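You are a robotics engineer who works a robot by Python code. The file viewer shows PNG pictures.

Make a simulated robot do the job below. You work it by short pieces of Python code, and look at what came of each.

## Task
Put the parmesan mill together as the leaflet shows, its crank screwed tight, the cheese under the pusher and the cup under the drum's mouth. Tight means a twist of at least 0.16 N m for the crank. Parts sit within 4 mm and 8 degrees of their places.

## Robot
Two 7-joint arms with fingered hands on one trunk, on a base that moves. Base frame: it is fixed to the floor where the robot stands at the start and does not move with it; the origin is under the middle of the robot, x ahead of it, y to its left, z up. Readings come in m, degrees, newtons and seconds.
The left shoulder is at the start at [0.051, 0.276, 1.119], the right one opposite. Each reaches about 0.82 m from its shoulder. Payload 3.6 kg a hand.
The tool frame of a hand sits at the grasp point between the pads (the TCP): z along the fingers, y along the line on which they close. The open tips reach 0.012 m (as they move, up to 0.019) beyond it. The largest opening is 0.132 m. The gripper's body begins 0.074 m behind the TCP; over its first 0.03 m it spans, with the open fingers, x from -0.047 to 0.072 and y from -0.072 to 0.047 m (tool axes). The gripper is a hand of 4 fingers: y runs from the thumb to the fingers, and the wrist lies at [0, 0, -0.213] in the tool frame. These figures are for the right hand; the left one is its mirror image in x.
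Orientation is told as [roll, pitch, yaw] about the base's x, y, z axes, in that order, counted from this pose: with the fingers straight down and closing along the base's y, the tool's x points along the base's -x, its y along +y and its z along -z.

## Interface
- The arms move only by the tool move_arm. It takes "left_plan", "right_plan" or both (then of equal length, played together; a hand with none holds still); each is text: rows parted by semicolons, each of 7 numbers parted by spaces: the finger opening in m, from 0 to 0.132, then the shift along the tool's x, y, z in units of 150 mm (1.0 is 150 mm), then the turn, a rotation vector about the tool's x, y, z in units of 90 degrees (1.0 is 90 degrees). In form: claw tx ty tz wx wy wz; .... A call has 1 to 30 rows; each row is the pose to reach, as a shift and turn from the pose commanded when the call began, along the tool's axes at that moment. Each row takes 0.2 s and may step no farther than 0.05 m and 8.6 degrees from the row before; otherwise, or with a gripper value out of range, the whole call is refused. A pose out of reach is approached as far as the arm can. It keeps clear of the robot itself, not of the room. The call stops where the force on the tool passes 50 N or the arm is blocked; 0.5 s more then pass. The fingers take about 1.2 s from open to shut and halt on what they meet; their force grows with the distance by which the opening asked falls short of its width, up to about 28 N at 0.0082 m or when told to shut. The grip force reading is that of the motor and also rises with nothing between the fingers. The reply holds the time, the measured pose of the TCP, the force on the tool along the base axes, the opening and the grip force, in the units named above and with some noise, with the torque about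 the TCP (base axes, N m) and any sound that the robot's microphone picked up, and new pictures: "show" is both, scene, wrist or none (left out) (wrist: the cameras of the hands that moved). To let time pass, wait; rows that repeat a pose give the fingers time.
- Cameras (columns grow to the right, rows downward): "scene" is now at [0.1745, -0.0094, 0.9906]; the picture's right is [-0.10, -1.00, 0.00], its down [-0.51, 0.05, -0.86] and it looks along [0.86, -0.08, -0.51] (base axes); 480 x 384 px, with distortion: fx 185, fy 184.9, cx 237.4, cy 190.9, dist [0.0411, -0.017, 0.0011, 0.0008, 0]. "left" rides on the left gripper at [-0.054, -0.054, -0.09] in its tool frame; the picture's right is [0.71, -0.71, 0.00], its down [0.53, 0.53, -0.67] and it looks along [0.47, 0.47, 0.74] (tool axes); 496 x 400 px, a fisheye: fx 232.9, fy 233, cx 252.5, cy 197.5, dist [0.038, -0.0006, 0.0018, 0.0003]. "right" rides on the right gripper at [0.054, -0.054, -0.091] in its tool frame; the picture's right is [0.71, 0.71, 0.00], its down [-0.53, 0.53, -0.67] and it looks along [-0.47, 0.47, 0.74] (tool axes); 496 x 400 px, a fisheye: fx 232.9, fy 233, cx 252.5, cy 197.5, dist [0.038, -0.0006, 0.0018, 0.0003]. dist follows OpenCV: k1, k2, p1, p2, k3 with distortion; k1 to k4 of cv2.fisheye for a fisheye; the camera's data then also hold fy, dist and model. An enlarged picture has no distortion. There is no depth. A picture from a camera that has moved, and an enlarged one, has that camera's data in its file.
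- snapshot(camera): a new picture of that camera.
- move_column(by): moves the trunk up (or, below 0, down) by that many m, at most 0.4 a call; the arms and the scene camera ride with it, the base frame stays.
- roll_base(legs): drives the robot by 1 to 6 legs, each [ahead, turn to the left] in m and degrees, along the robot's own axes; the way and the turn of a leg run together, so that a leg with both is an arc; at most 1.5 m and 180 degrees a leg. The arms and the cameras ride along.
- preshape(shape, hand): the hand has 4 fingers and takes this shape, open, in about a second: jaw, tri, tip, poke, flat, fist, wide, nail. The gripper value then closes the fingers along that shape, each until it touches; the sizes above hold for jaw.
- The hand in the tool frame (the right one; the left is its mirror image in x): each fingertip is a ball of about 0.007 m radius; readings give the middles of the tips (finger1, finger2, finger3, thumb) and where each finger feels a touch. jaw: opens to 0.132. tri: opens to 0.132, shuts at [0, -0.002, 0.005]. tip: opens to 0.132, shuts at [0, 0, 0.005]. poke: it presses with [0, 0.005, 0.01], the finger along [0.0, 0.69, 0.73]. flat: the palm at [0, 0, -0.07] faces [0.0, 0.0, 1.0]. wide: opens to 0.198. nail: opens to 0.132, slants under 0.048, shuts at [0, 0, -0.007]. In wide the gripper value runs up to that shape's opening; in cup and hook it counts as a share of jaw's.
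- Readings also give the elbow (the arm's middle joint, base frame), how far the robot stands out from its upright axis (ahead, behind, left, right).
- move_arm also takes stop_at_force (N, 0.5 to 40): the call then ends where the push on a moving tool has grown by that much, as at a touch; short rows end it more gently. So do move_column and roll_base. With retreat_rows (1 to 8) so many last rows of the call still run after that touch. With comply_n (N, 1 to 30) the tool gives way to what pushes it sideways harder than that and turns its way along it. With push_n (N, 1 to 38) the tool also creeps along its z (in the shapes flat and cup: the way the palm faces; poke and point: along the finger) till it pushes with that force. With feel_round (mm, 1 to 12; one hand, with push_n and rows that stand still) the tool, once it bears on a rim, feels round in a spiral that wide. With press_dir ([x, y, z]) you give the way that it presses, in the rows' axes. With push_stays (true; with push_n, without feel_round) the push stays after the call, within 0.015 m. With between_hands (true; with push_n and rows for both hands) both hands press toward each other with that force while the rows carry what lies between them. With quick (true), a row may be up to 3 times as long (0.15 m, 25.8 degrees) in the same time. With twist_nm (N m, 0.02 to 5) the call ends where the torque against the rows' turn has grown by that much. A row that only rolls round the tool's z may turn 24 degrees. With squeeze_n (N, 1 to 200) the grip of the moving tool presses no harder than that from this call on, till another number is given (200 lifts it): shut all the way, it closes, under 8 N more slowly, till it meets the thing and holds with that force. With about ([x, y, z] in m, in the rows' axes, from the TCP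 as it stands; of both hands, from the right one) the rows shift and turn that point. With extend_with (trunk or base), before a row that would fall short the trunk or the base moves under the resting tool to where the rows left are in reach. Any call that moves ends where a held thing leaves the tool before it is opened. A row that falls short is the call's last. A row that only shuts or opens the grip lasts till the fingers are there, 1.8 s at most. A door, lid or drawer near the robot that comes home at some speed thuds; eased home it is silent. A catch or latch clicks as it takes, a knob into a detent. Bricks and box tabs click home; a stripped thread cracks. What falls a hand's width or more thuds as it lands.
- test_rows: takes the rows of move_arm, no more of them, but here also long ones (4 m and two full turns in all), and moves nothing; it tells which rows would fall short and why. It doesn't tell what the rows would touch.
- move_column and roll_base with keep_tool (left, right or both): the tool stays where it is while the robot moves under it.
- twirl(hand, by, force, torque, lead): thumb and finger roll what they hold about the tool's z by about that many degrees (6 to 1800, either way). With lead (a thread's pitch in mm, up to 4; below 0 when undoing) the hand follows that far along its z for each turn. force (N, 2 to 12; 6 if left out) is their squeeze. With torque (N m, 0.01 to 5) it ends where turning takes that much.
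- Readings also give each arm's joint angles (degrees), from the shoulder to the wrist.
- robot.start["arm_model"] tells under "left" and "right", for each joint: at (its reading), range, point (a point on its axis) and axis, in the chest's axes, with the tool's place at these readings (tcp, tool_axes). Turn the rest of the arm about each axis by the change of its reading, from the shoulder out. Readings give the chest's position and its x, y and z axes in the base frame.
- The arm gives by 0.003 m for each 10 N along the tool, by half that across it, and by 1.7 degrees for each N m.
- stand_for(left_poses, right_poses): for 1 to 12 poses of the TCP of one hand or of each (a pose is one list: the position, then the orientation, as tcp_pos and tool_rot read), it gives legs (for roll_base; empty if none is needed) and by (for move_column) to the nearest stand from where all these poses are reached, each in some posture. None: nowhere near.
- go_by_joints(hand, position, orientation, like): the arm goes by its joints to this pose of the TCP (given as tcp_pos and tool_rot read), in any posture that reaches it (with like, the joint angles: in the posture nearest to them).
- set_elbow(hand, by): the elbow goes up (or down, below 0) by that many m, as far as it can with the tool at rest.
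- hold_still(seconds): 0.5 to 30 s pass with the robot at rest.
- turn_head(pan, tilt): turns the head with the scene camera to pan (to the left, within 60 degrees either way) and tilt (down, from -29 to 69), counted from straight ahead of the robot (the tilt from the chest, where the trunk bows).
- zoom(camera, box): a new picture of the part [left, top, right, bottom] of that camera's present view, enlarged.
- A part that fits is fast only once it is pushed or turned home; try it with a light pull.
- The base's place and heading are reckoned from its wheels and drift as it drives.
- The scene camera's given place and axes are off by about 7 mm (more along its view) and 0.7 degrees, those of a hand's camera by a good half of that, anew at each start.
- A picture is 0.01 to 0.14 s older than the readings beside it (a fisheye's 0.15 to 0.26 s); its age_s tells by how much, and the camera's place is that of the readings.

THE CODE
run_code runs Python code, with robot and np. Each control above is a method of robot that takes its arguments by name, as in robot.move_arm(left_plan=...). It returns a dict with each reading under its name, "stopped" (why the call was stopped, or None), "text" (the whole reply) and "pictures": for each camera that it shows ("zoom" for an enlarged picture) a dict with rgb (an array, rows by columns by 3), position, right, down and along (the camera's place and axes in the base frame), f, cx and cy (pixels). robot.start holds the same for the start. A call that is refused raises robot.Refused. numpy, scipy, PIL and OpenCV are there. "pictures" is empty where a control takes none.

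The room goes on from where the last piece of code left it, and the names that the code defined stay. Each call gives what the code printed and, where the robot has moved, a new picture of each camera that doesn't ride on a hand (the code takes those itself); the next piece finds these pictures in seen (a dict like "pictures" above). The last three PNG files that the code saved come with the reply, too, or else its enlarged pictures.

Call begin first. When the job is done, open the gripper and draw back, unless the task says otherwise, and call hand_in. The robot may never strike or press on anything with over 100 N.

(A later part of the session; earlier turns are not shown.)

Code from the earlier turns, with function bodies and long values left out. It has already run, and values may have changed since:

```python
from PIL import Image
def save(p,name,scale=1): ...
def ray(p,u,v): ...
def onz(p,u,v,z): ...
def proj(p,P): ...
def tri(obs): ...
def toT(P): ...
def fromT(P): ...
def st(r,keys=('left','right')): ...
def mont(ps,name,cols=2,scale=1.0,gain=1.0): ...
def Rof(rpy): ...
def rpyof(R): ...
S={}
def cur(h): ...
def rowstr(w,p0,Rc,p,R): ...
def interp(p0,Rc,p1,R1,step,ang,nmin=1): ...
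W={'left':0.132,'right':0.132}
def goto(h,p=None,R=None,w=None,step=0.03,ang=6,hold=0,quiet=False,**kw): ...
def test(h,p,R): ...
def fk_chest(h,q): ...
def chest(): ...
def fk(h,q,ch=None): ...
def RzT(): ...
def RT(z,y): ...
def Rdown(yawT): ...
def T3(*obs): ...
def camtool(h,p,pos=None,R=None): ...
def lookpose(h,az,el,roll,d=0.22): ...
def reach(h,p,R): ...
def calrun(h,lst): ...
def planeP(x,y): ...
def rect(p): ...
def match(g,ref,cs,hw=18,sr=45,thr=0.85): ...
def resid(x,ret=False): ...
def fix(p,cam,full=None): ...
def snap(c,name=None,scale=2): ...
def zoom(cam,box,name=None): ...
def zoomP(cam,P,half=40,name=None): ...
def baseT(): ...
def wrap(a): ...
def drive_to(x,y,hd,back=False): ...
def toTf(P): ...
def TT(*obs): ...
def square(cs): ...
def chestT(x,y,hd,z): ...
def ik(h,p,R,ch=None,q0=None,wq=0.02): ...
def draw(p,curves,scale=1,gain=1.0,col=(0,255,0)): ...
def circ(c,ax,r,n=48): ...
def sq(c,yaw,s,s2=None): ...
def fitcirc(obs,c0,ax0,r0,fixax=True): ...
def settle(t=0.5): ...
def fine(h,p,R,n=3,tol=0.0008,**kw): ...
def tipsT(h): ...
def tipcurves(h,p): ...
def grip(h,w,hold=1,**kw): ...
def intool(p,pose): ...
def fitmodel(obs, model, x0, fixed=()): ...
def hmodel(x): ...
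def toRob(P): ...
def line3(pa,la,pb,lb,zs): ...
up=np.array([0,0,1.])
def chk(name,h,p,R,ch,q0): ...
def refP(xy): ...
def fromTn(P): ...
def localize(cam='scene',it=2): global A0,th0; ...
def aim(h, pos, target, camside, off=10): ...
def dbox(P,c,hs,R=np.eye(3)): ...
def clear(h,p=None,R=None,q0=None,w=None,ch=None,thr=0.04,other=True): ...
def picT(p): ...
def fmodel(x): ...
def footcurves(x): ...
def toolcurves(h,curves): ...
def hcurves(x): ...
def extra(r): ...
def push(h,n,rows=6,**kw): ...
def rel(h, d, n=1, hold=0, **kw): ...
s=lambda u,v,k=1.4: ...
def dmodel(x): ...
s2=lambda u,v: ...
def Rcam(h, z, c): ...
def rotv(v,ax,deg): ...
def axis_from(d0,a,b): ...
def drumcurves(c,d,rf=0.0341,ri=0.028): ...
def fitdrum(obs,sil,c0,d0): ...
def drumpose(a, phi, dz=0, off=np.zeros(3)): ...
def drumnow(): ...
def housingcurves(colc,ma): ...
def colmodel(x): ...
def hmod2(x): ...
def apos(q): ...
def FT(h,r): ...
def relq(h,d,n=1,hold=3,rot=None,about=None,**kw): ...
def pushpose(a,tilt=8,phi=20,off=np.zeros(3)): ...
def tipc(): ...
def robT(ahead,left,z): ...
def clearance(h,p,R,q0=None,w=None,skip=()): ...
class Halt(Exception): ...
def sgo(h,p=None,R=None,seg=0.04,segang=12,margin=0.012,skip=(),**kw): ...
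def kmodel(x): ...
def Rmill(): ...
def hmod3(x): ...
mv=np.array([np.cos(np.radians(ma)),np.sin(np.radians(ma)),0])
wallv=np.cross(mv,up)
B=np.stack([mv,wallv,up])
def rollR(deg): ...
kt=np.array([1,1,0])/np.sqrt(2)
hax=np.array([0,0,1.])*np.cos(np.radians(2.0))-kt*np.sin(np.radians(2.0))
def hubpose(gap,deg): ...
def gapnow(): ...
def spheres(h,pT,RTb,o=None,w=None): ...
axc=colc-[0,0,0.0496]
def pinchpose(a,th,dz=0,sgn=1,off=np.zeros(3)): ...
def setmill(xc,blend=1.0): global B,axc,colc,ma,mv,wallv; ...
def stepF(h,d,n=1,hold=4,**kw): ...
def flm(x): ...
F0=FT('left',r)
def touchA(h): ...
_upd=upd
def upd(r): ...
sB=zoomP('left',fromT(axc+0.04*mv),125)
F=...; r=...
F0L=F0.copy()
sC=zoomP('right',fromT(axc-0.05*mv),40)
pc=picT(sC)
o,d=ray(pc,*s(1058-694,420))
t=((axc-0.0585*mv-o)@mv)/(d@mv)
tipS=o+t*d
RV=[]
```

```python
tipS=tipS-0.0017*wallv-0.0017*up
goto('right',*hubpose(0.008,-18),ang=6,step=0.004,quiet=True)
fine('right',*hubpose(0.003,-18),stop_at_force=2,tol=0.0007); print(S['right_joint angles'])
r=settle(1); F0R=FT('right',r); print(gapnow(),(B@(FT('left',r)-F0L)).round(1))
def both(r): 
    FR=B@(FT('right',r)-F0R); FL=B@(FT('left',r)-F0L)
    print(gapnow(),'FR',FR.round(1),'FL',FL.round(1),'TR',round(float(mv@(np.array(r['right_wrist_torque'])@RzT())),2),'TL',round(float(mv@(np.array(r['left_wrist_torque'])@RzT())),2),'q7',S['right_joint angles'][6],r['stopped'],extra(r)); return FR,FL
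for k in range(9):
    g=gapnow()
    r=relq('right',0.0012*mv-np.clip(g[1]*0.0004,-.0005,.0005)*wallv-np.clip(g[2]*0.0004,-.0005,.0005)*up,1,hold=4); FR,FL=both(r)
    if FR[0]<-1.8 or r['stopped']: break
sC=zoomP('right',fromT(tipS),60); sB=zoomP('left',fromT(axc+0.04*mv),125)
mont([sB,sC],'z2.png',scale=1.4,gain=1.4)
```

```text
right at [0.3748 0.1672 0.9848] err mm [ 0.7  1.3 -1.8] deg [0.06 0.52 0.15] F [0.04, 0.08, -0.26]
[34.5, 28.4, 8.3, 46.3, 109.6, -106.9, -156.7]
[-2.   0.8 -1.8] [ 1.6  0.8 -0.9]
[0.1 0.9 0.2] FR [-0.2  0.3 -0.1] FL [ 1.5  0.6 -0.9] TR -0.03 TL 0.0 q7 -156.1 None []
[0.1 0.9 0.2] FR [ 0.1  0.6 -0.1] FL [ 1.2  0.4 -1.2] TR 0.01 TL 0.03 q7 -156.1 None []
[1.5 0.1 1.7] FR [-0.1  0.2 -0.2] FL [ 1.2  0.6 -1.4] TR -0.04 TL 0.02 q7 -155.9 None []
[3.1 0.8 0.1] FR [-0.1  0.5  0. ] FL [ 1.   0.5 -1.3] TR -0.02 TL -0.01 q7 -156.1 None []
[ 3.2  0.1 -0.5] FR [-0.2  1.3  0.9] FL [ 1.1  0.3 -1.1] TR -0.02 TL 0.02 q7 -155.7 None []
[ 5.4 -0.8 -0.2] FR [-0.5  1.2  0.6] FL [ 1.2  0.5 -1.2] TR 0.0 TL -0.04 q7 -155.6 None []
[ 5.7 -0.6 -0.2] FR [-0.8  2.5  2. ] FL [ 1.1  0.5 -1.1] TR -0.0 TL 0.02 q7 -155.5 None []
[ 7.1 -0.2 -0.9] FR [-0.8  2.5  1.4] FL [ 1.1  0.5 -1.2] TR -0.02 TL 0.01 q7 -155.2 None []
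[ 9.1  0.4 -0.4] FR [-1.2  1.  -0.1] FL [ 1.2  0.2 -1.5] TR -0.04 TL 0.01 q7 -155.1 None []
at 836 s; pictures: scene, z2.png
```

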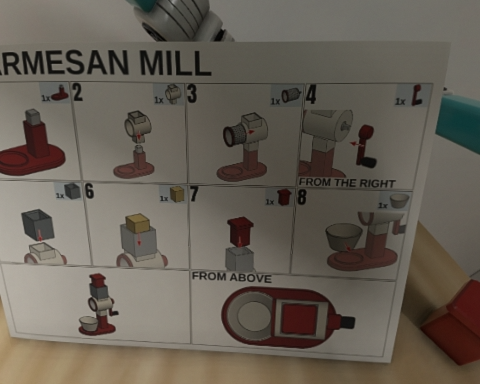

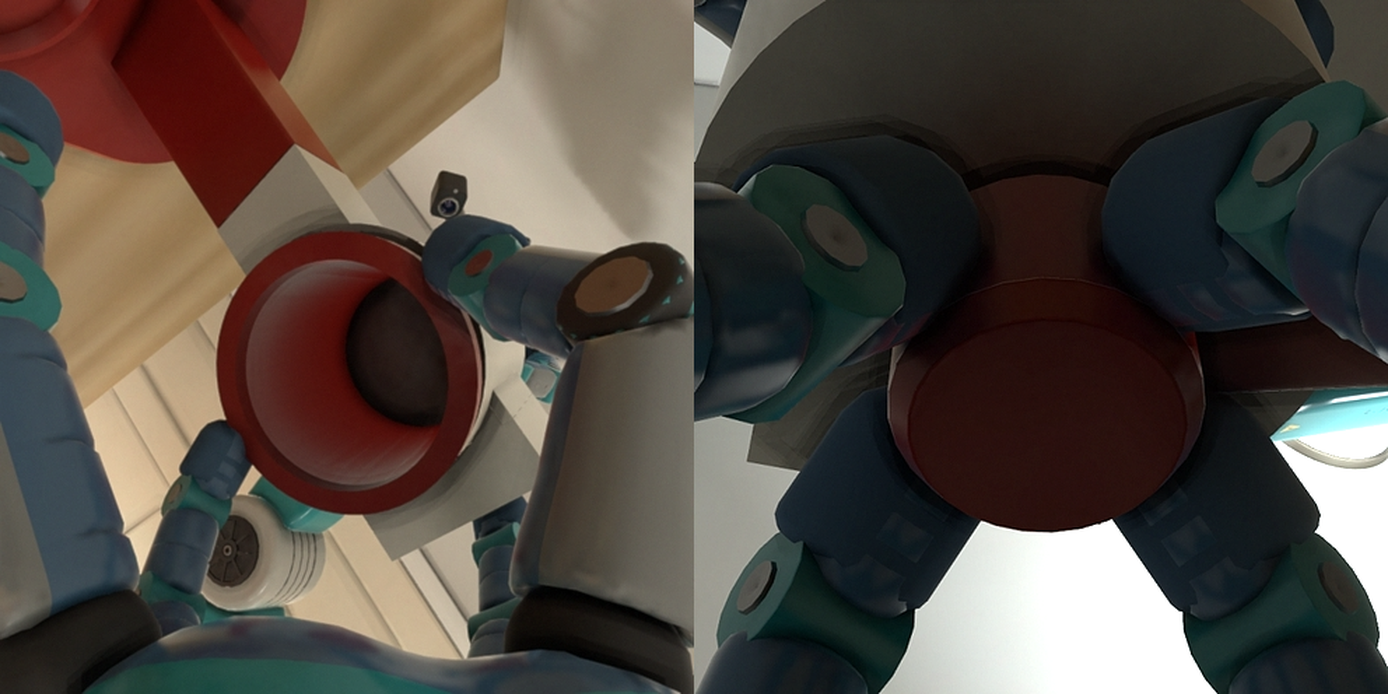

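```python
for k in range(6):
    r=relq('right',0.0009*mv+np.clip(FR[1]*0.0003,-.0005,.0005)*wallv+np.clip(FR[2]*0.0003,-.0005,.0005)*up,1,hold=4); FR,FL=both(r)
    if FR[0]<-2.5 or r['stopped']: break
print(S.get('right_touch'))
sC=zoomP('right',fromT(tipS),60); sB=zoomP('left',fromT(axc+0.04*mv),125)
mont([sB,sC],'z2.png',scale=1.4,gain=1.8)
```

```text
[10.5  0.2  0.9] FR [-0.7  1.   0. ] FL [ 1.   0.2 -1.7] TR 0.04 TL -0.0 q7 -154.8 None []
[10.5  0.2  0.9] FR [-0.5  1.3  0. ] FL [ 1.1 -0.1 -1.5] TR -0.02 TL 0.04 q7 -154.8 None []
[10.2  1.   0.8] FR [-1.6  1.1  0.1] FL [ 1.7  0.  -1.6] TR -0.02 TL -0.01 q7 -154.8 None []
[11.   1.1 -0.1] FR [-2.5  0.7  0.1] FL [ 2.4  0.5 -1.5] TR 0.0 TL 0.02 q7 -155.0 None []
[11.4  0.1 -0.2] FR [-3.9  0.7  0.5] FL [ 3.8  0.2 -1.7] TR -0.01 TL 0.0 q7 -155.0 None []
[[0.0136, 0.0014, 0.0041], [0.0003, 0.0142, 0.004], [-0.0136, 0.0006, 0.0044], [-0.0003, -0.0127, 0.0032]]
at 843 s; pictures: scene, z2.png
```

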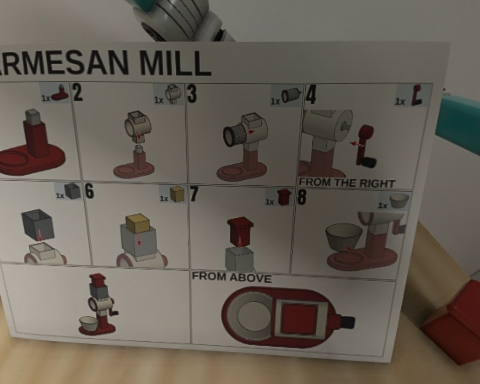

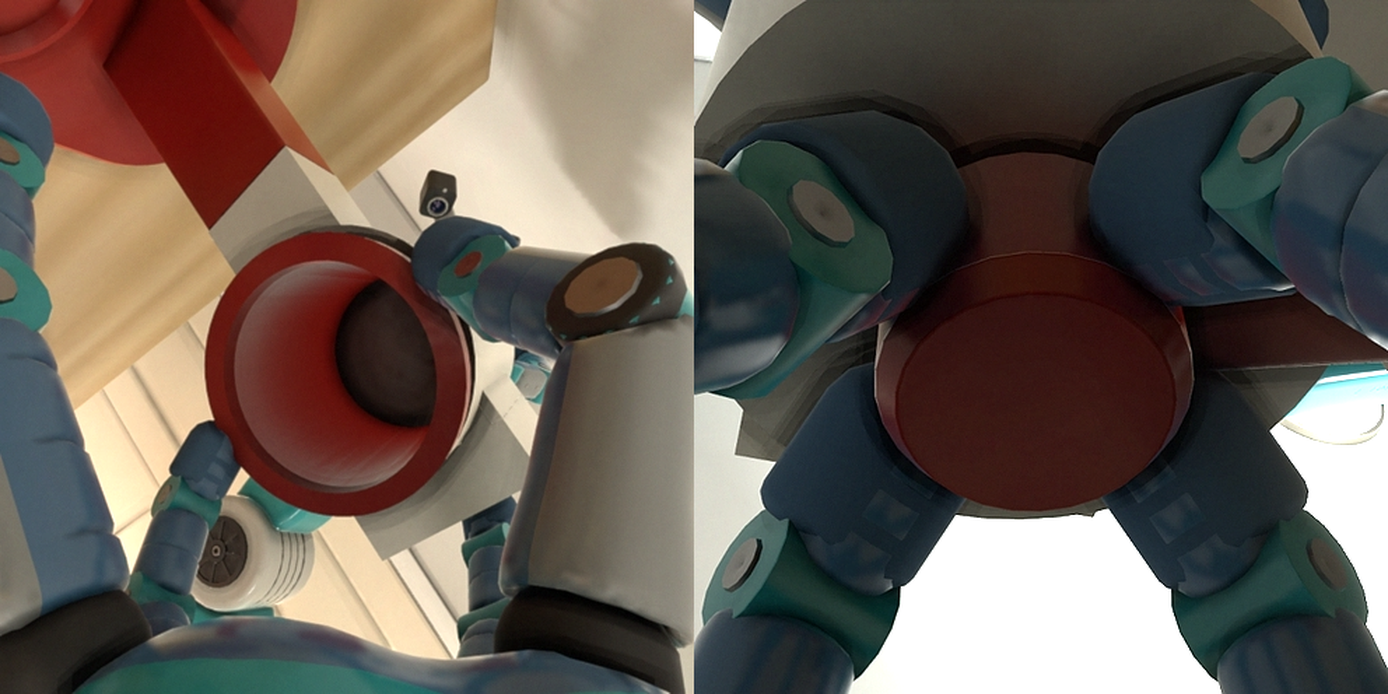

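```python
def hubpt():
    p,R=cur('right'); return toTf(p+R@(np.array([0,0,0.005])+0.006*hax))
def turn(deg,FR,tw=0.12,want=-3.0,dr=8):
    ax=np.clip((FR[0]-want)*0.0002,-0.0005,0.0005)+0.0015*deg/360
    d=ax*mv+np.clip(FR[1]*0.0002,-.0006,.0006)*wallv+np.clip(FR[2]*0.0002,-.0006,.0006)*up
    r=relq('right',d,int(np.ceil(abs(deg)/dr)),hold=3,rot=deg*mv,about=hubpt(),twist_nm=tw); return r
for k in range(6):
    r=turn(50,FR); FR,FL=both(r)
    if r['stopped'] or extra(r) or np.abs(FR).max()>7: break
clear('right',thr=0.03); print(touchA('left'))
sC=zoomP('right',fromT(tipS),75); sB=zoomP('left',fromT(axc+0.04*mv),125)
mont([sB,sC],'z2.png',scale=1.4,gain=1.6)
```

```text
[13.4  0.7 -1.2] FR [-3.8 -0.3  1.9] FL [ 4.1  0.4 -1.6] TR -0.01 TL 0.06 q7 -106.7 None []
[12.3  1.1 -0.1] FR [-1.9 -1.7  0.9] FL [ 3.3  0.3 -1.7] TR -0.05 TL 0.02 q7 -57.1 None []
[12.2  0.2  0.2] FR [-1.9 -0.7  0.2] FL [ 2.2  0.8 -1.7] TR -0.03 TL 0.01 q7 -7.3 None []
[13.2  0.3  1.9] FR [-3.3 -1.   2.4] FL [ 3.3  0.9 -1.5] TR -0.02 TL 0.0 q7 41.7 None []
[13.5  1.9  1.7] FR [-2.2 -0.2  0.4] FL [ 2.7  0.8 -1.5] TR -0.03 TL -0.02 q7 90.0 None []
[12.3 -0.5 -0.5] FR [-1.3  0.2  0.8] FL [ 1.6 -0.  -1.5] TR -0.02 TL 0.05 q7 136.7 None []
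right [ 34.  43. -27.  54. 142. -88. 136.] e 0.0 elbow [ 0.146 -0.077  1.067] ['mill:finger -2']
[None, array([ 41.9, -33.8,  -0.2]), None, array([41.4, 34.5,  0.2])]
at 858 s; pictures: scene, z2.png
```

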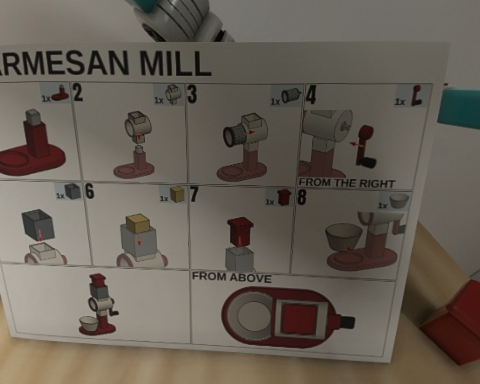

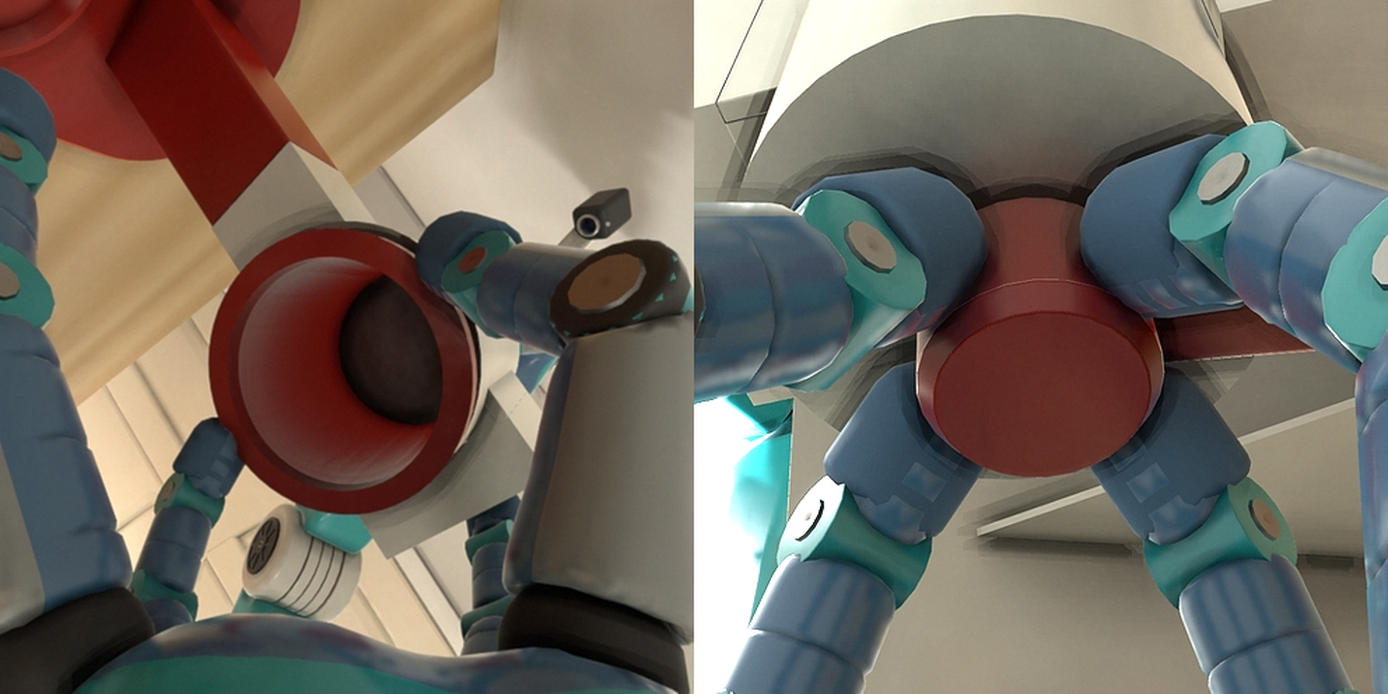

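```python
tot=0
for k in range(5):
    r=relq('right',-0.0009*mv,1,hold=4); FR,FL=both(r); tot+=0.0009
    if FR[0]>1.8: break
```

```text
[12.3 -0.6 -0.6] FR [-1.2  0.7  0.5] FL [ 1.5 -0.3 -1.8] TR -0.01 TL 0.03 q7 136.6 None []
[11.8  0.8  2. ] FR [0.3 0.5 0.4] FL [ 0.5 -0.  -2.2] TR -0.03 TL 0.04 q7 136.8 None []
[11.8  0.8  2. ] FR [0.1 0.5 0.4] FL [ 0.4  0.1 -2.5] TR -0.0 TL 0.02 q7 136.8 None []
[11.6  0.4  2.9] FR [1.5 0.3 0.6] FL [-0.5  0.2 -2.4] TR -0.04 TL 0.02 q7 136.7 None []
[11.6  0.4  2.9] FR [1.5 0.5 0.1] FL [-0.5 -0.  -2.3] TR -0.06 TL 0.01 q7 136.7 None []
at 866 s; pictures: scene
```

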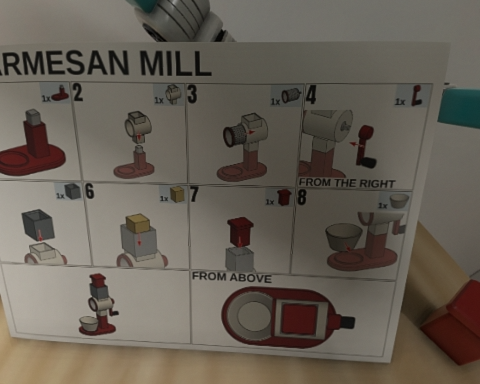

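```python
r=relq('right',-0.0009*mv,1,hold=4); FR,FL=both(r)
for k in range(4):
    r=relq('right',0.001*mv,1,hold=4); FR,FL=both(r)
    if FR[0]<0.3: break
def rollnow():
    R=RzT().T@cur('right')[1]; k=R@kt; return np.degrees(np.arctan2(k@up,k@-wallv))   # knob-side angle: 0 toward robot, 90 up
print('roll',rollnow())
HUB0=hubpt(); print(apos(HUB0))
def axpose(a,deg): 
    R=rollR(deg); return fromT(axP+a*mv-0.005*mv),R     # a: tips' centre, along the shaft from axP
axP=tipS.copy()
grip('right',0.030,3); grip('right',0.037,2)
a_tip=(toTf(cur('right')[0])+0.005*mv-axP)@mv; print('tips at',a_tip)
r=goto('right',*axpose(a_tip-0.024,rollnow()),step=0.004,ang=2,stop_at_force=3)
sC=zoomP('right',fromT(tipS),95,'z1.png')
```

```text
[11.1  0.3  2.4] FR [3.2 0.5 0.9] FL [-1.   1.4 -2.5] TR -0.05 TL 0.03 q7 136.6 None []
[11.9  0.2  1.1] FR [2.4 0.5 0.5] FL [-1.   1.3 -2.4] TR -0.03 TL 0.03 q7 136.5 None []
[12.   0.3  1. ] FR [-0.1  0.7  0.7] FL [-0.   0.8 -2.7] TR -0.04 TL 0.01 q7 137.0 None []
roll -77.5186840584056
[-52.    0.1  -1. ]
right w 0.0286 gf 0.0 F [0.3, 0.1, -1.3] None [[0.0212, 0.0003, 0.0049], [0.0004, 0.0196, 0.0051], [-0.019, 0.0007, 0.0054], [0.0002, -0.0187, 0.0052]] ['left_touch: [-, [0.0007, 0.0337, 0.0052], -, [0.0008, -0.0339, 0.0037]]']
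right w 0.0358 gf 0.3 F [-0.4, 0.2, 1.3] None [[0.0247, 0.0001, 0.0049], [0.0002, 0.0261, 0.0053], [-0.0244, 0.0006, 0.0051], [0.0004, -0.0255, 0.0059]] ['left_touch: [-, [0.0007, 0.0326, 0.0055], -, [0.0009, -0.034, 0.0038]]']
tips at 0.00038511833274751774
t=874.4 stopped=None base=[0.2142, 0.3367, -14.2]
 right: pos=[0.6178, -0.0717, 0.9868] rot=[-90.2, -57.4, 165.7] F=[-0.2, 0.0, -0.1] T=[0.0, -0.02, 0.01] w=0.0357 gf=0.0 q=[35.0, 43.5, -26.0, 47.6, 143.3, -93.8, 134.2]
at 874 s; pictures: scene, z1.png
```

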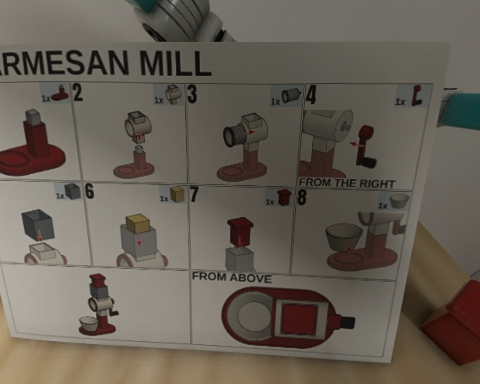

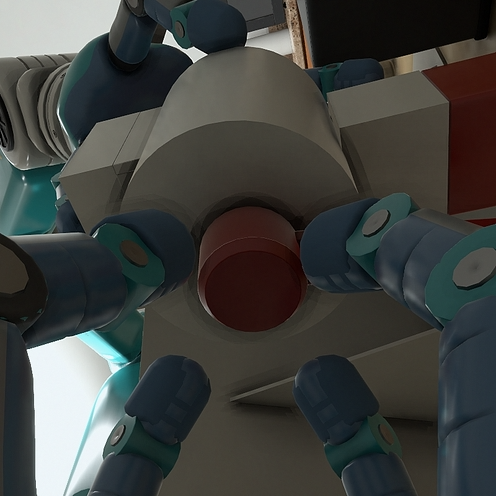

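```python
def roll(deg,dr=18,**kw):
    n=int(np.ceil(abs(deg)/dr)); rows=[f"{W['right']} 0 0 0 0 0 {deg*k/n/90:.5f}" for k in range(1,n+1)]
    return upd(robot.move_arm(right_plan='; '.join(rows),**kw))
r=roll(-270); print(r['stopped'],rollnow(),S['right_joint angles'])
fine('right',*axpose(a_tip-0.022,12.5),n=2); clear('right',thr=0.03)
def crankcurves(ang,aface):
    d=-wallv*np.cos(np.radians(ang))+up*np.sin(np.radians(ang)); t=np.cross(mv,d); c=axP+aface*mv
    return [circ(c-0.021*mv,mv,0.0115),circ(c,mv,0.0138),np.array([c-0.007*mv+0.013*d+0.0065*t,c-0.007*mv+0.076*d+0.0065*t,c-0.007*mv+0.076*d-0.0065*t,c-0.007*mv+0.013*d-0.0065*t]),circ(c-0.04*mv+0.066*d,mv,0.011)]
g1=snap('right'); Image.fromarray(draw(g1,crankcurves(282.5,a_tip+0.0115),scale=2,gain=1.6)['rgb']).save('z1.png')
```

```text
None 12.19978774182476 [33.0, 30.0, 7.5, 47.6, 112.5, -105.2, -126.7]
right at [0.3755 0.1606 0.9861] err mm [-0.1  1.6 -0.4] deg [ 0.16  0.04 -0.14] F [-0.24, -0.04, 0.13]
right [  33.   30.    7.   48.  112. -105. -127.] e 0.0 elbow [ 0.141 -0.029  1.033] ['mill:finger 14']
at 880 s; pictures: scene, z1.png
```

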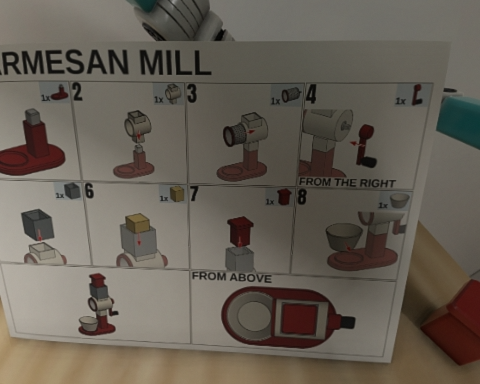

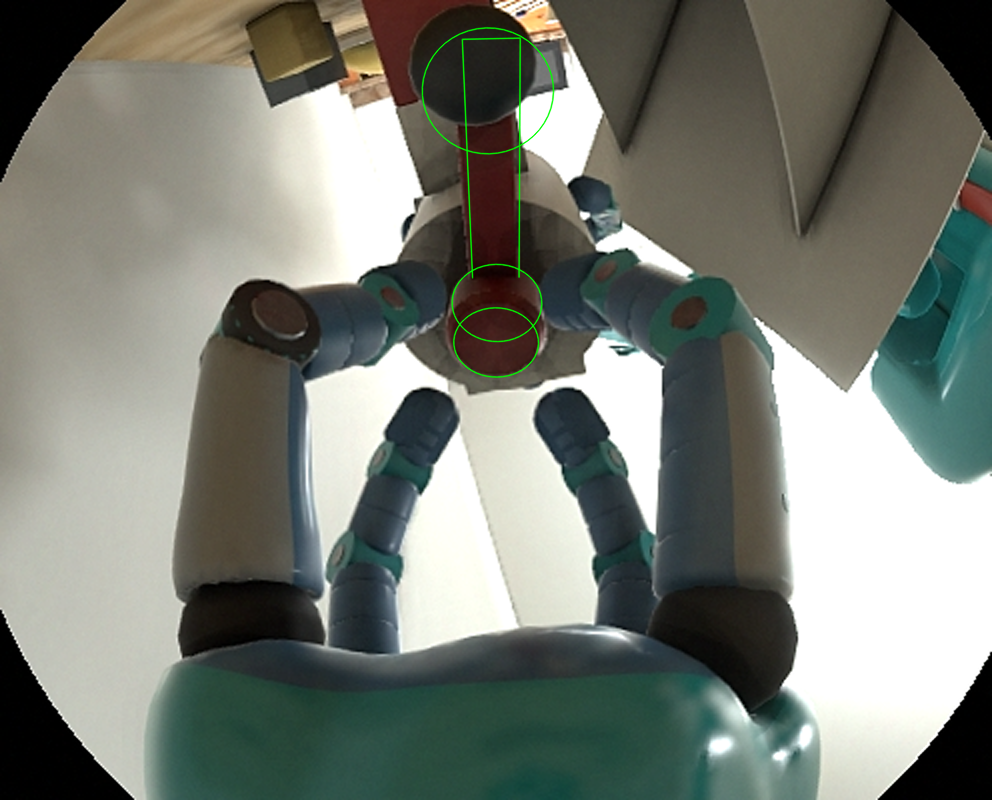

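```python
hax=np.array([0,0,1.])
def regrip(a,deg,sq=14):
    global F0R
    r=goto('right',*axpose(a-0.006,deg),step=0.004,stop_at_force=3,quiet=True)
    if r['stopped']: raise Halt(r['stopped'])
    fine('right',*axpose(a,deg),stop_at_force=3,tol=0.001)
    r=settle(0.8); F0R=FT('right',r)
    grip('right',0.024,3,squeeze_n=4); r=grip('right',0.018,4,squeeze_n=sq); return both(r)
FR,FL=regrip(a_tip-0.001,12)
def stroke(n,deg=45,tw=0.12):
    global FR,FL
    for k in range(n):
        r=turn(deg,FR,tw,want=-1.0); FR,FL=both(r)
        if r['stopped'] or extra(r) or np.abs(FR).max()>6: return False
    return True
ok=stroke(6); print(ok,rollnow(),touchA('left'))
sC=zoomP('right',fromT(tipS),75); sB=zoomP('left',fromT(axc+0.04*mv),125)
mont([sB,sC],'z2.png',scale=1.4,gain=1.6)
```

```text
right at [0.37   0.1791 0.9848] err mm [-0.6 -0.3 -1.7] deg [-0.1   0.39 -0.05] F [-0.1, 0.02, 0.4]
right w 0.0241 gf 0.1 F [0.1, 1.6, 0.3] None [[0.0192, 0.0006, 0.0054], [0.0, 0.0202, 0.0054], [-0.0191, -0.0004, 0.0066], [0.0009, -0.0192, 0.0051]] ['left_touch: [-, [0.0007, 0.033, 0.0045], -, [0.0015, -0.0338, 0.005]]', 'right_touch: [-, [-0.001, 0.0134, 0.0058], [-0.014, 0.0007, 0.0057], [0.0003, -0.0129, 0.0049]]']
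right w 0.0232 gf 9.4 F [0.4, 1.2, 1.9] None [[0.0178, 0.0002, 0.0044], [0.0002, 0.0179, 0.0059], [-0.0183, -0.0001, 0.0047], [0.0003, -0.0175, 0.0046]] ['left_touch: [-, [0.0011, 0.0324, 0.0038], -, [0.0015, -0.034, 0.0054]]', 'right_touch: [[0.0132, -0.0003, 0.0052], [-0.0006, 0.0137, 0.0047], [-0.0142, 0.0012, 0.0046], [0.0008, -0.0134, 0.0057]]']
[11.4  0.9 -1.1] FR [ 1.1 -0.3  1. ] FL [ 0.   0.4 -1. ] TR 0.01 TL 0.01 q7 -125.4 None []
[11.7  1.2 -0.8] FR [ 0.4 -3.5  2.2] FL [ 0.1  1.  -2. ] TR -0.06 TL 0.02 q7 -81.1 None []
[11.4 -1.  -0.1] FR [ 2.3 -0.7 -0. ] FL [-0.3  0.4 -1.8] TR -0.06 TL 0.05 q7 -37.1 None []
[11.9 -0.6  0. ] FR [ 0.6 -0.9  2.1] FL [-0.2  0.9 -1.6] TR -0.07 TL 0.03 q7 7.1 None []
[12.3 -0.5  0.7] FR [-1.5 -0.8  3.1] FL [ 1.3  0.5 -2.1] TR -0.05 TL 0.03 q7 50.3 None []
[13.1 -0.3  0.4] FR [ 0.3 -0.2 -0.2] FL [ 0.6  0.2 -2.6] TR -0.04 TL 0.03 q7 92.4 None []
[12.4 -0.   0.7] FR [-0.8  0.7 -0.7] FL [ 0.7  0.8 -2.4] TR 0.01 TL 0.03 q7 135.3 None []
True -78.09286716022793 [None, array([ 40.2, -33.8,  -1.7]), None, array([41.3, 33.1, -0.9])]
at 902 s; pictures: scene, z2.png
```

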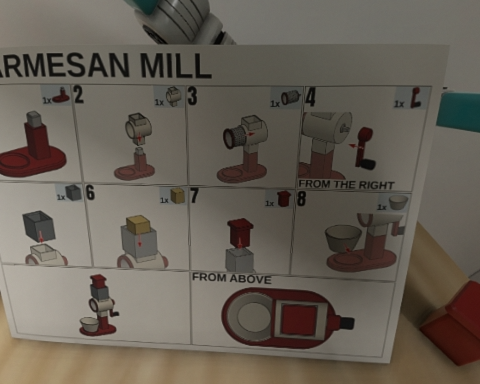

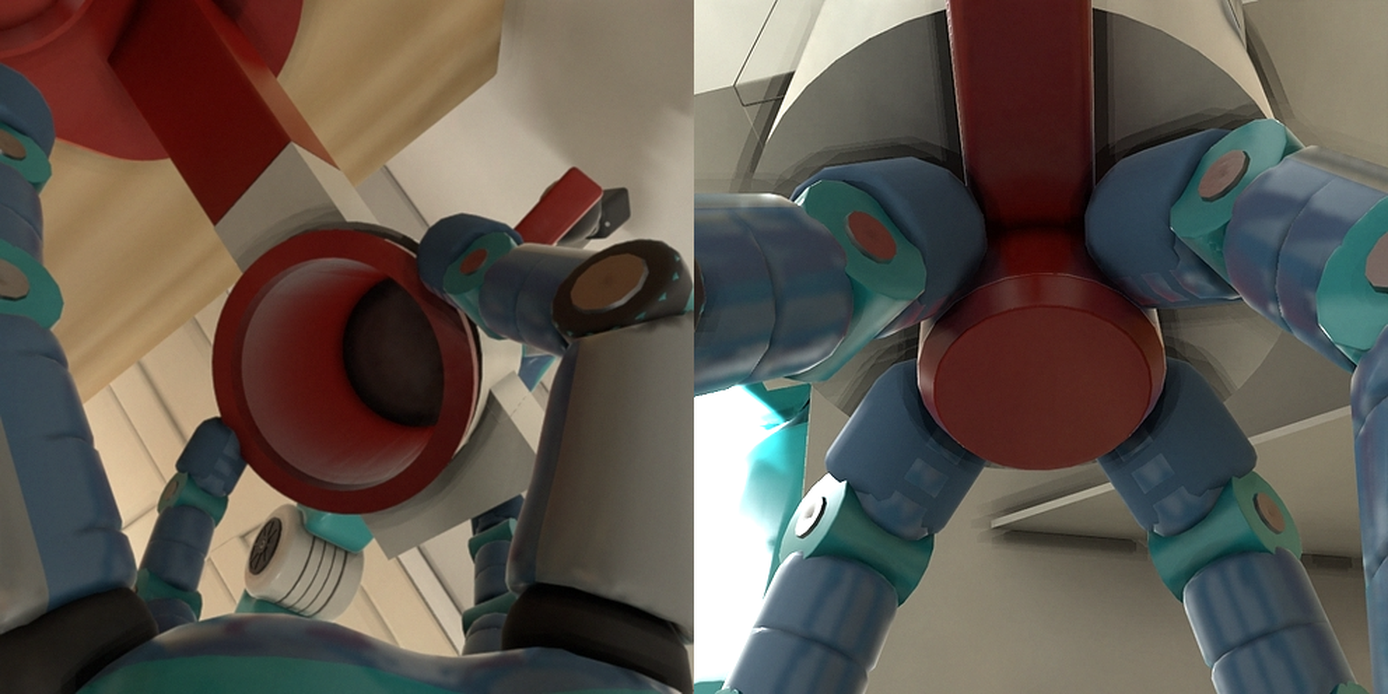

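```python
def recycle(back=270):
    global FR,FL
    deg=rollnow()%360
    a=(toTf(cur('right')[0])+0.005*mv-axP)@mv
    grip('right',0.030,3); grip('right',0.037,2)
    r=goto('right',*axpose(a-0.024,deg),step=0.004,ang=2,stop_at_force=3,quiet=True)
    if r['stopped']: raise Halt(r['stopped'])
    r=roll(-back)
    if r['stopped']: raise Halt(r['stopped'])
    settle(); g=snap('right'); clear('right',thr=0.03)
    return a,deg-back,g
a_,d_,g1=recycle(); print(a_,d_)
Image.fromarray(draw(g1,crankcurves(192,a_+0.0125),scale=2,gain=1.6)['rgb']).save('z1.png')
```

```text
right w 0.028 gf 0.0 F [0.4, -0.8, -0.7] None [[0.0216, 0.0003, 0.0053], [-0.0007, 0.0209, 0.0054], [-0.0199, 0.0005, 0.0049], [-0.0008, -0.0195, 0.0046]] ['left_touch: [-, [0.0012, 0.0329, 0.0054], -, [0.0012, -0.0341, 0.0035]]', 'right_touch: [[0.0151, -0.0017, 0.005], -, -, -]']
right w 0.0374 gf 0.1 F [0.0, -0.4, 0.0] None [[0.0256, 0.0001, 0.0051], [0.0008, 0.0253, 0.0052], [-0.0256, -0.0007, 0.0052], [0.0008, -0.0245, 0.0055]] ['left_touch: [-, [0.001, 0.0329, 0.0051], -, [0.0007, -0.034, 0.0042]]']
right [  33.   30.    8.   48.  112. -105. -127.] e 0.0 elbow [ 0.141 -0.031  1.035] ['mill:finger 17']
0.0008653577174640243 11.907132839772089
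at 910 s; pictures: scene, z1.png
```

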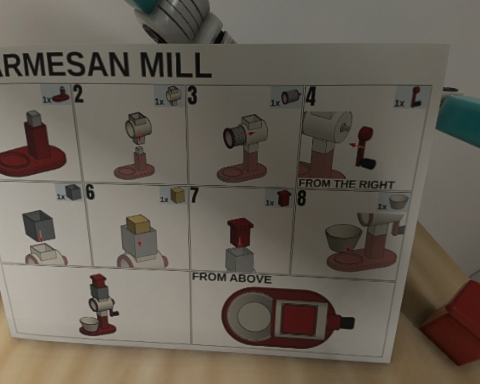

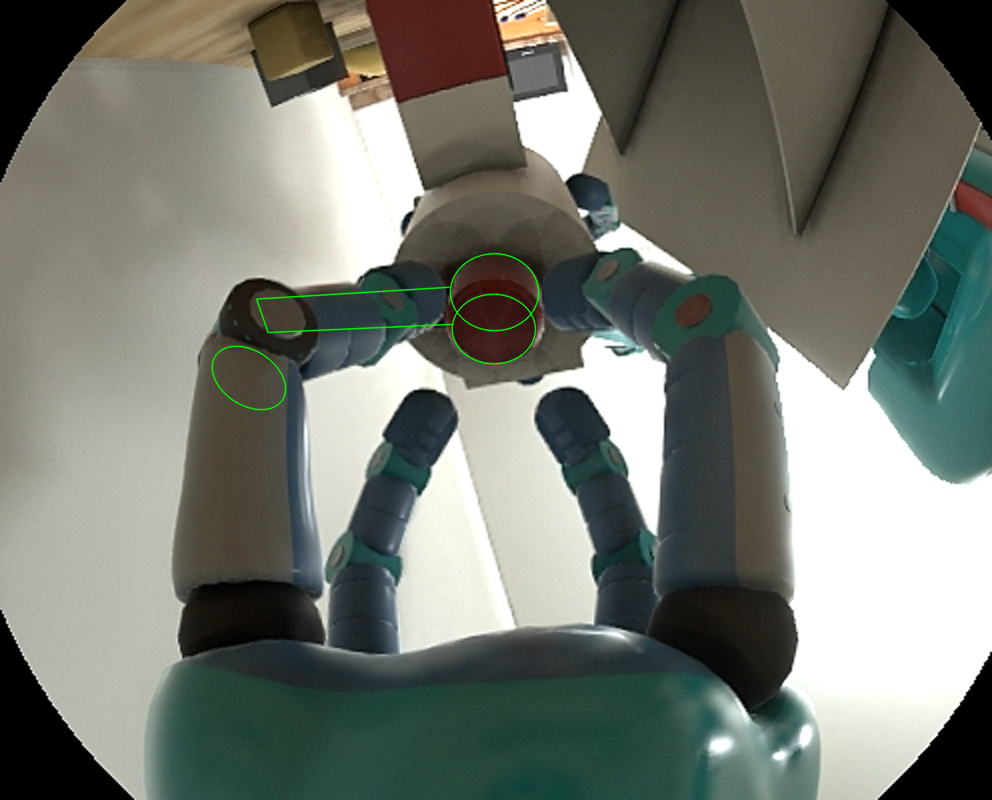

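```python
FR,FL=regrip(a_-0.0005,12)
ok=stroke(6); print(ok,rollnow(),touchA('left'))
sC=zoomP('right',fromT(tipS),75); sB=zoomP('left',fromT(axc+0.04*mv),125)
mont([sB,sC],'z2.png',scale=1.4,gain=1.6)
```

```text
right at [0.3704 0.1792 0.9882] err mm [ 0.1 -1.1  1.7] deg [-0.15  0.27 -0.3 ] F [0.29, -0.38, 0.35]
right w 0.0254 gf 3.7 F [1.0, 0.6, -0.5] None [[0.0188, 0.0001, 0.0053], [0.0001, 0.0181, 0.0054], [-0.018, -0.0005, 0.0059], [0.0005, -0.0191, 0.0047]] ['left_touch: [-, [0.0016, 0.033, 0.0049], -, [0.0013, -0.0338, 0.003]]', 'right_touch: [[0.0139, 0.001, 0.0043], [0.0011, 0.0132, 0.005], [-0.0134, -0.0015, 0.0046], [-0.0008, -0.015, 0.0046]]']
right w 0.024 gf 14.0 F [-0.3, 1.3, -0.7] None [[0.0176, 0.0003, 0.0045], [0.0005, 0.0169, 0.0041], [-0.0168, -0.0002, 0.0041], [-0.0003, -0.0182, 0.005]] ['left_touch: [-, [0.0004, 0.0332, 0.0052], -, [0.001, -0.0335, 0.0037]]', 'right_touch: [[0.0147, 0.001, 0.0039], [0.0003, 0.013, 0.0045], [-0.013, -0.0007, 0.0033], [-0.0007, -0.0141, 0.0056]]']
[11.1 -0.1  1.4] FR [0.5 0.2 0.3] FL [ 0.4 -0.  -2.6] TR -0.0 TL 0.01 q7 -124.1 None []
[10.7  0.   1.1] FR [ 2.1 -0.   0.8] FL [-0.7  0.7 -2.1] TR -0.03 TL 0.03 q7 -80.6 None []
[12.1 -0.3  1.7] FR [-0.9  0.1  0.3] FL [ 0.3  0.1 -2.3] TR -0.04 TL 0.03 q7 -36.4 None []
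[12.  -0.   1.3] FR [ 0.2 -0.2  0.1] FL [-0.1  0.6 -2.4] TR -0.03 TL -0.02 q7 7.0 None []
[11.5 -0.   0.8] FR [ 0.7 -0.   0.4] FL [-0.3  0.2 -2.3] TR -0.06 TL 0.03 q7 50.5 None []
[12.   1.5  1.7] FR [-0.5 -0.5  0.2] FL [ 0.4  0.5 -1.5] TR -0.02 TL 0.02 q7 93.3 None []
[13.3  0.3  1.9] FR [-1.2 -0.3  0.3] FL [ 1.4  0.6 -1.6] TR -0.03 TL 0.01 q7 136.1 None []
True -77.70029194553618 [None, array([ 40.5, -34.1,  -2.4]), None, array([40.5, 32.4, -1.3])]
at 931 s; pictures: scene, z2.png
```

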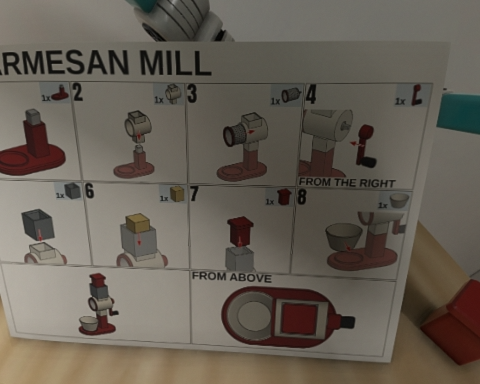

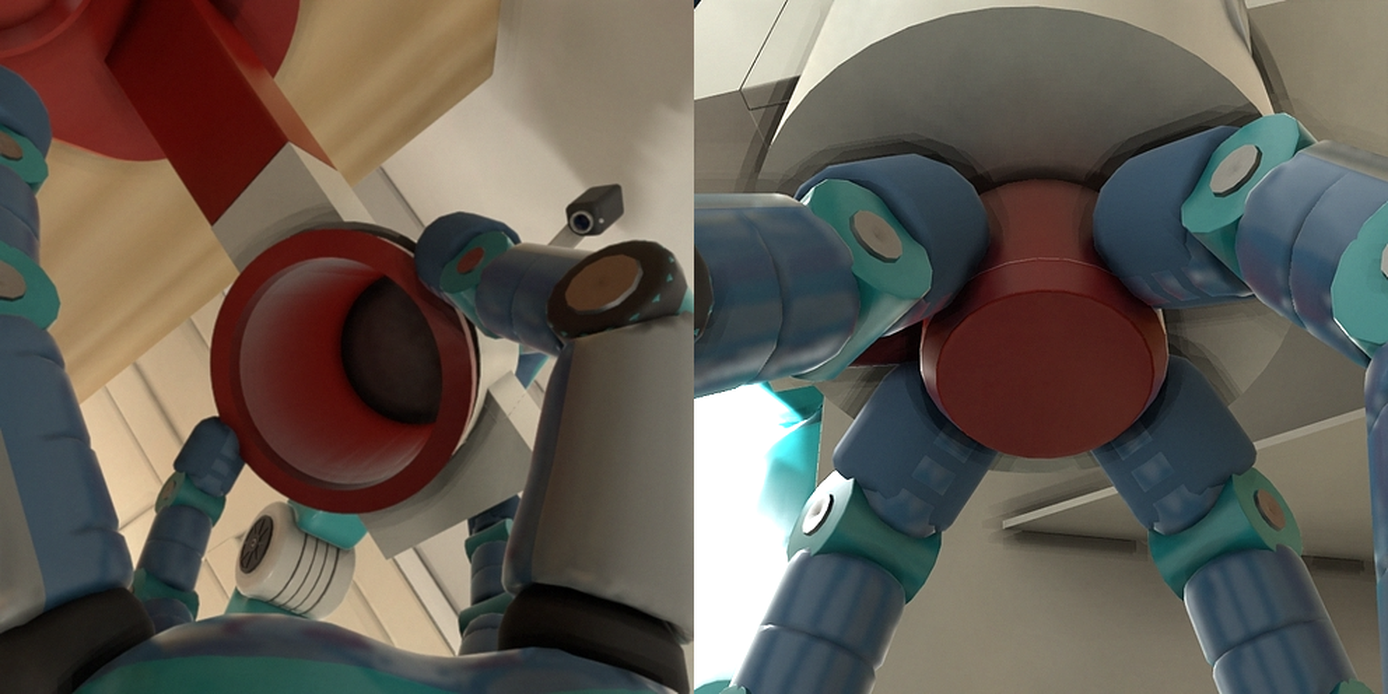

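```python
a_,d_,g1=recycle(); print(a_,d_)
Image.fromarray(draw(g1,crankcurves(102,a_+0.0135),scale=2,gain=1.6)['rgb']).save('z1.png')
```

```text
right w 0.0288 gf 0.1 F [-0.5, -0.4, -0.3] None [[0.0206, 0.0, 0.0047], [-0.0003, 0.0197, 0.0039], [-0.0198, -0.0002, 0.0037], [0.0004, -0.0199, 0.0049]] ['left_touch: [-, [-0.0001, 0.0323, 0.004], -, [0.0008, -0.0338, 0.0044]]']
right w 0.0365 gf 0.0 F [0.4, -0.2, 0.4] None [[0.0241, -0.0001, 0.0046], [-0.0003, 0.0252, 0.0051], [-0.0246, 0.0005, 0.0058], [0.0009, -0.025, 0.0053]] ['left_touch: [-, [0.0, 0.0325, 0.0036], -, [0.0013, -0.0334, 0.0038]]']
right [  33.   30.    7.   47.  112. -105. -127.] e 0.0 elbow [ 0.142 -0.032  1.036] ['mill:finger 17']
0.0017653278375540117 12.29970805446385
at 939 s; pictures: scene, z1.png
```

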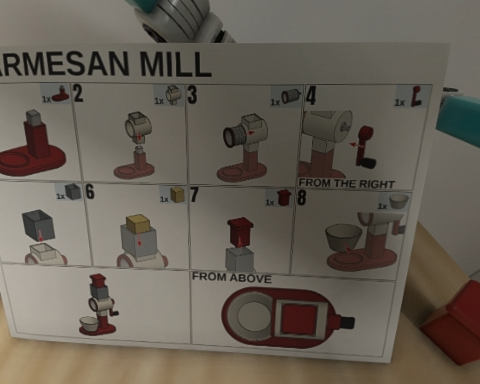

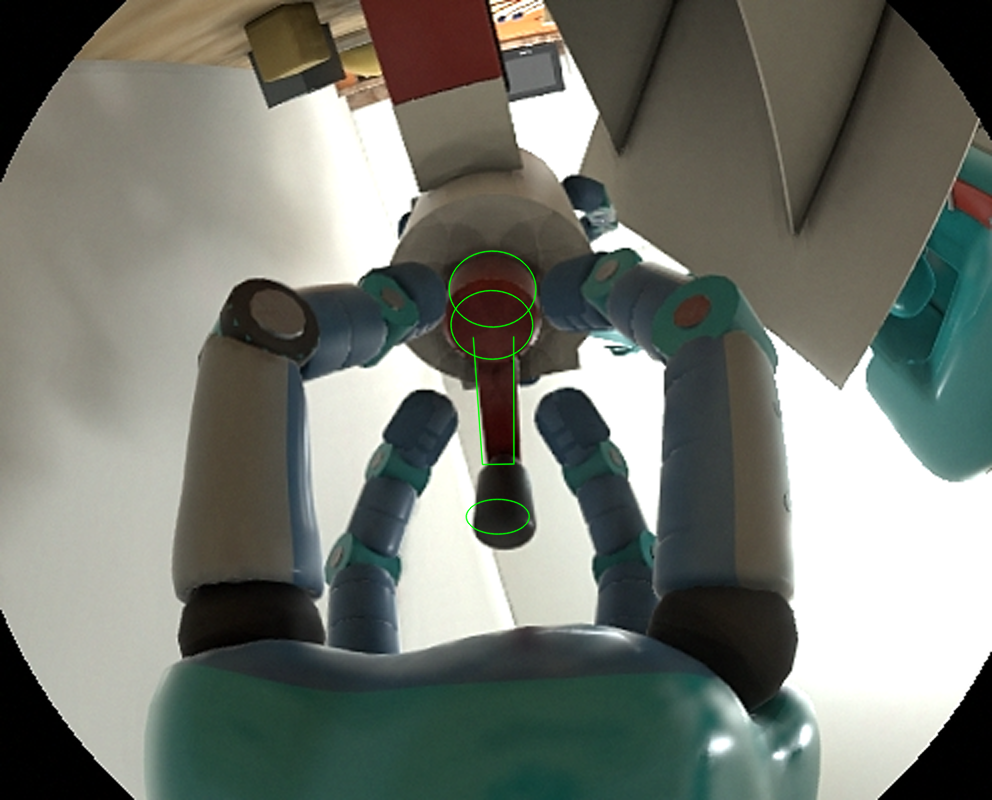

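```python
FR,FL=regrip(a_-0.0005,12)
ok=stroke(9,30); print(ok,rollnow(),touchA('left'))
sC=zoomP('right',fromT(tipS),75); sB=zoomP('left',fromT(axc+0.04*mv),125)
mont([sB,sC],'z2.png',scale=1.4,gain=1.6)
```

```text
right at [0.37   0.1812 0.9862] err mm [-0.1  0.1 -0.3] deg [-0.25 -0.37 -0.17] F [-0.17, -0.26, -0.09]
right w 0.0273 gf 4.2 F [0.9, 0.2, 0.0] None [[0.0189, 0.0008, 0.0036], [-0.0001, 0.0185, 0.0036], [-0.0197, -0.0004, 0.0035], [0.0006, -0.0185, 0.0047]] ['left_touch: [-, [0.0001, 0.0328, 0.004], -, [0.001, -0.0338, 0.0042]]', 'right_touch: [[0.0134, -0.0011, 0.0032], [-0.001, 0.014, 0.0048], [-0.0135, 0.0012, 0.0036], [0.0012, -0.0134, 0.0031]]']
right w 0.0266 gf 14.3 F [-0.2, 1.0, -0.2] None [[0.0171, 0.0002, 0.0038], [0.0001, 0.0181, 0.0044], [-0.0179, 0.0002, 0.0029], [-0.0003, -0.0167, 0.005]] ['left_touch: [-, [0.0002, 0.0333, 0.0049], -, [0.0004, -0.0338, 0.0043]]', 'right_touch: [[0.0132, 0.0001, 0.0038], [-0.0014, 0.0141, 0.004], [-0.0144, 0.0004, 0.0029], [0.0, -0.0138, 0.0042]]']
[13.5 -0.2 -0.5] FR [ 1.5  0.1 -0. ] FL [ 0.2  0.7 -2.2] TR -0.04 TL 0.01 q7 -124.7 None []
[14.5  0.   1.2] FR [0.3 0.  0. ] FL [ 0.3  0.5 -2.1] TR -0.01 TL 0.02 q7 -95.2 None []
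[14.6 -0.5  1. ] FR [0.6 0.1 0. ] FL [-0.3  0.6 -2. ] TR -0.01 TL -0.01 q7 -66.0 None []
[15.5 -0.1  0.4] FR [-0.6  2.3  2.3] FL [ 0.   0.8 -2. ] TR -0.01 TL -0.02 q7 -36.5 None []
[15.6 -0.   0.8] FR [-0.9  1.6  2.1] FL [-0.1  1.3 -2. ] TR -0.04 TL 0.07 q7 -7.9 None []
[15.3 -1.4  1. ] FR [-1.1  0.8  1.4] FL [ 0.5  1.  -2.5] TR -0.04 TL 0.03 q7 21.2 None []
[14.5 -1.8  1.5] FR [-1.6  0.3  1. ] FL [ 0.4  0.2 -2.6] TR -0.01 TL 0.0 q7 49.5 None []
[15.5  0.9  1.1] FR [-2.3  1.6  0.6] FL [ 0.9 -0.3 -2.6] TR -0.05 TL 0.01 q7 78.2 None []
[15.5  1.1  2. ] FR [ 0.3 -0.6 -0.2] FL [ 0.8  1.3 -1.5] TR -0.12 TL 0.09 q7 103.1 stopped in row 5 (right hand): the torque grew by the amount asked; the commanded pose is now the measured one []
False -112.69740058346669 [None, array([ 41.1, -33.8,  -1.9]), None, array([40.1, 33.2, -1.7])]
at 960 s; pictures: scene, z2.png
```

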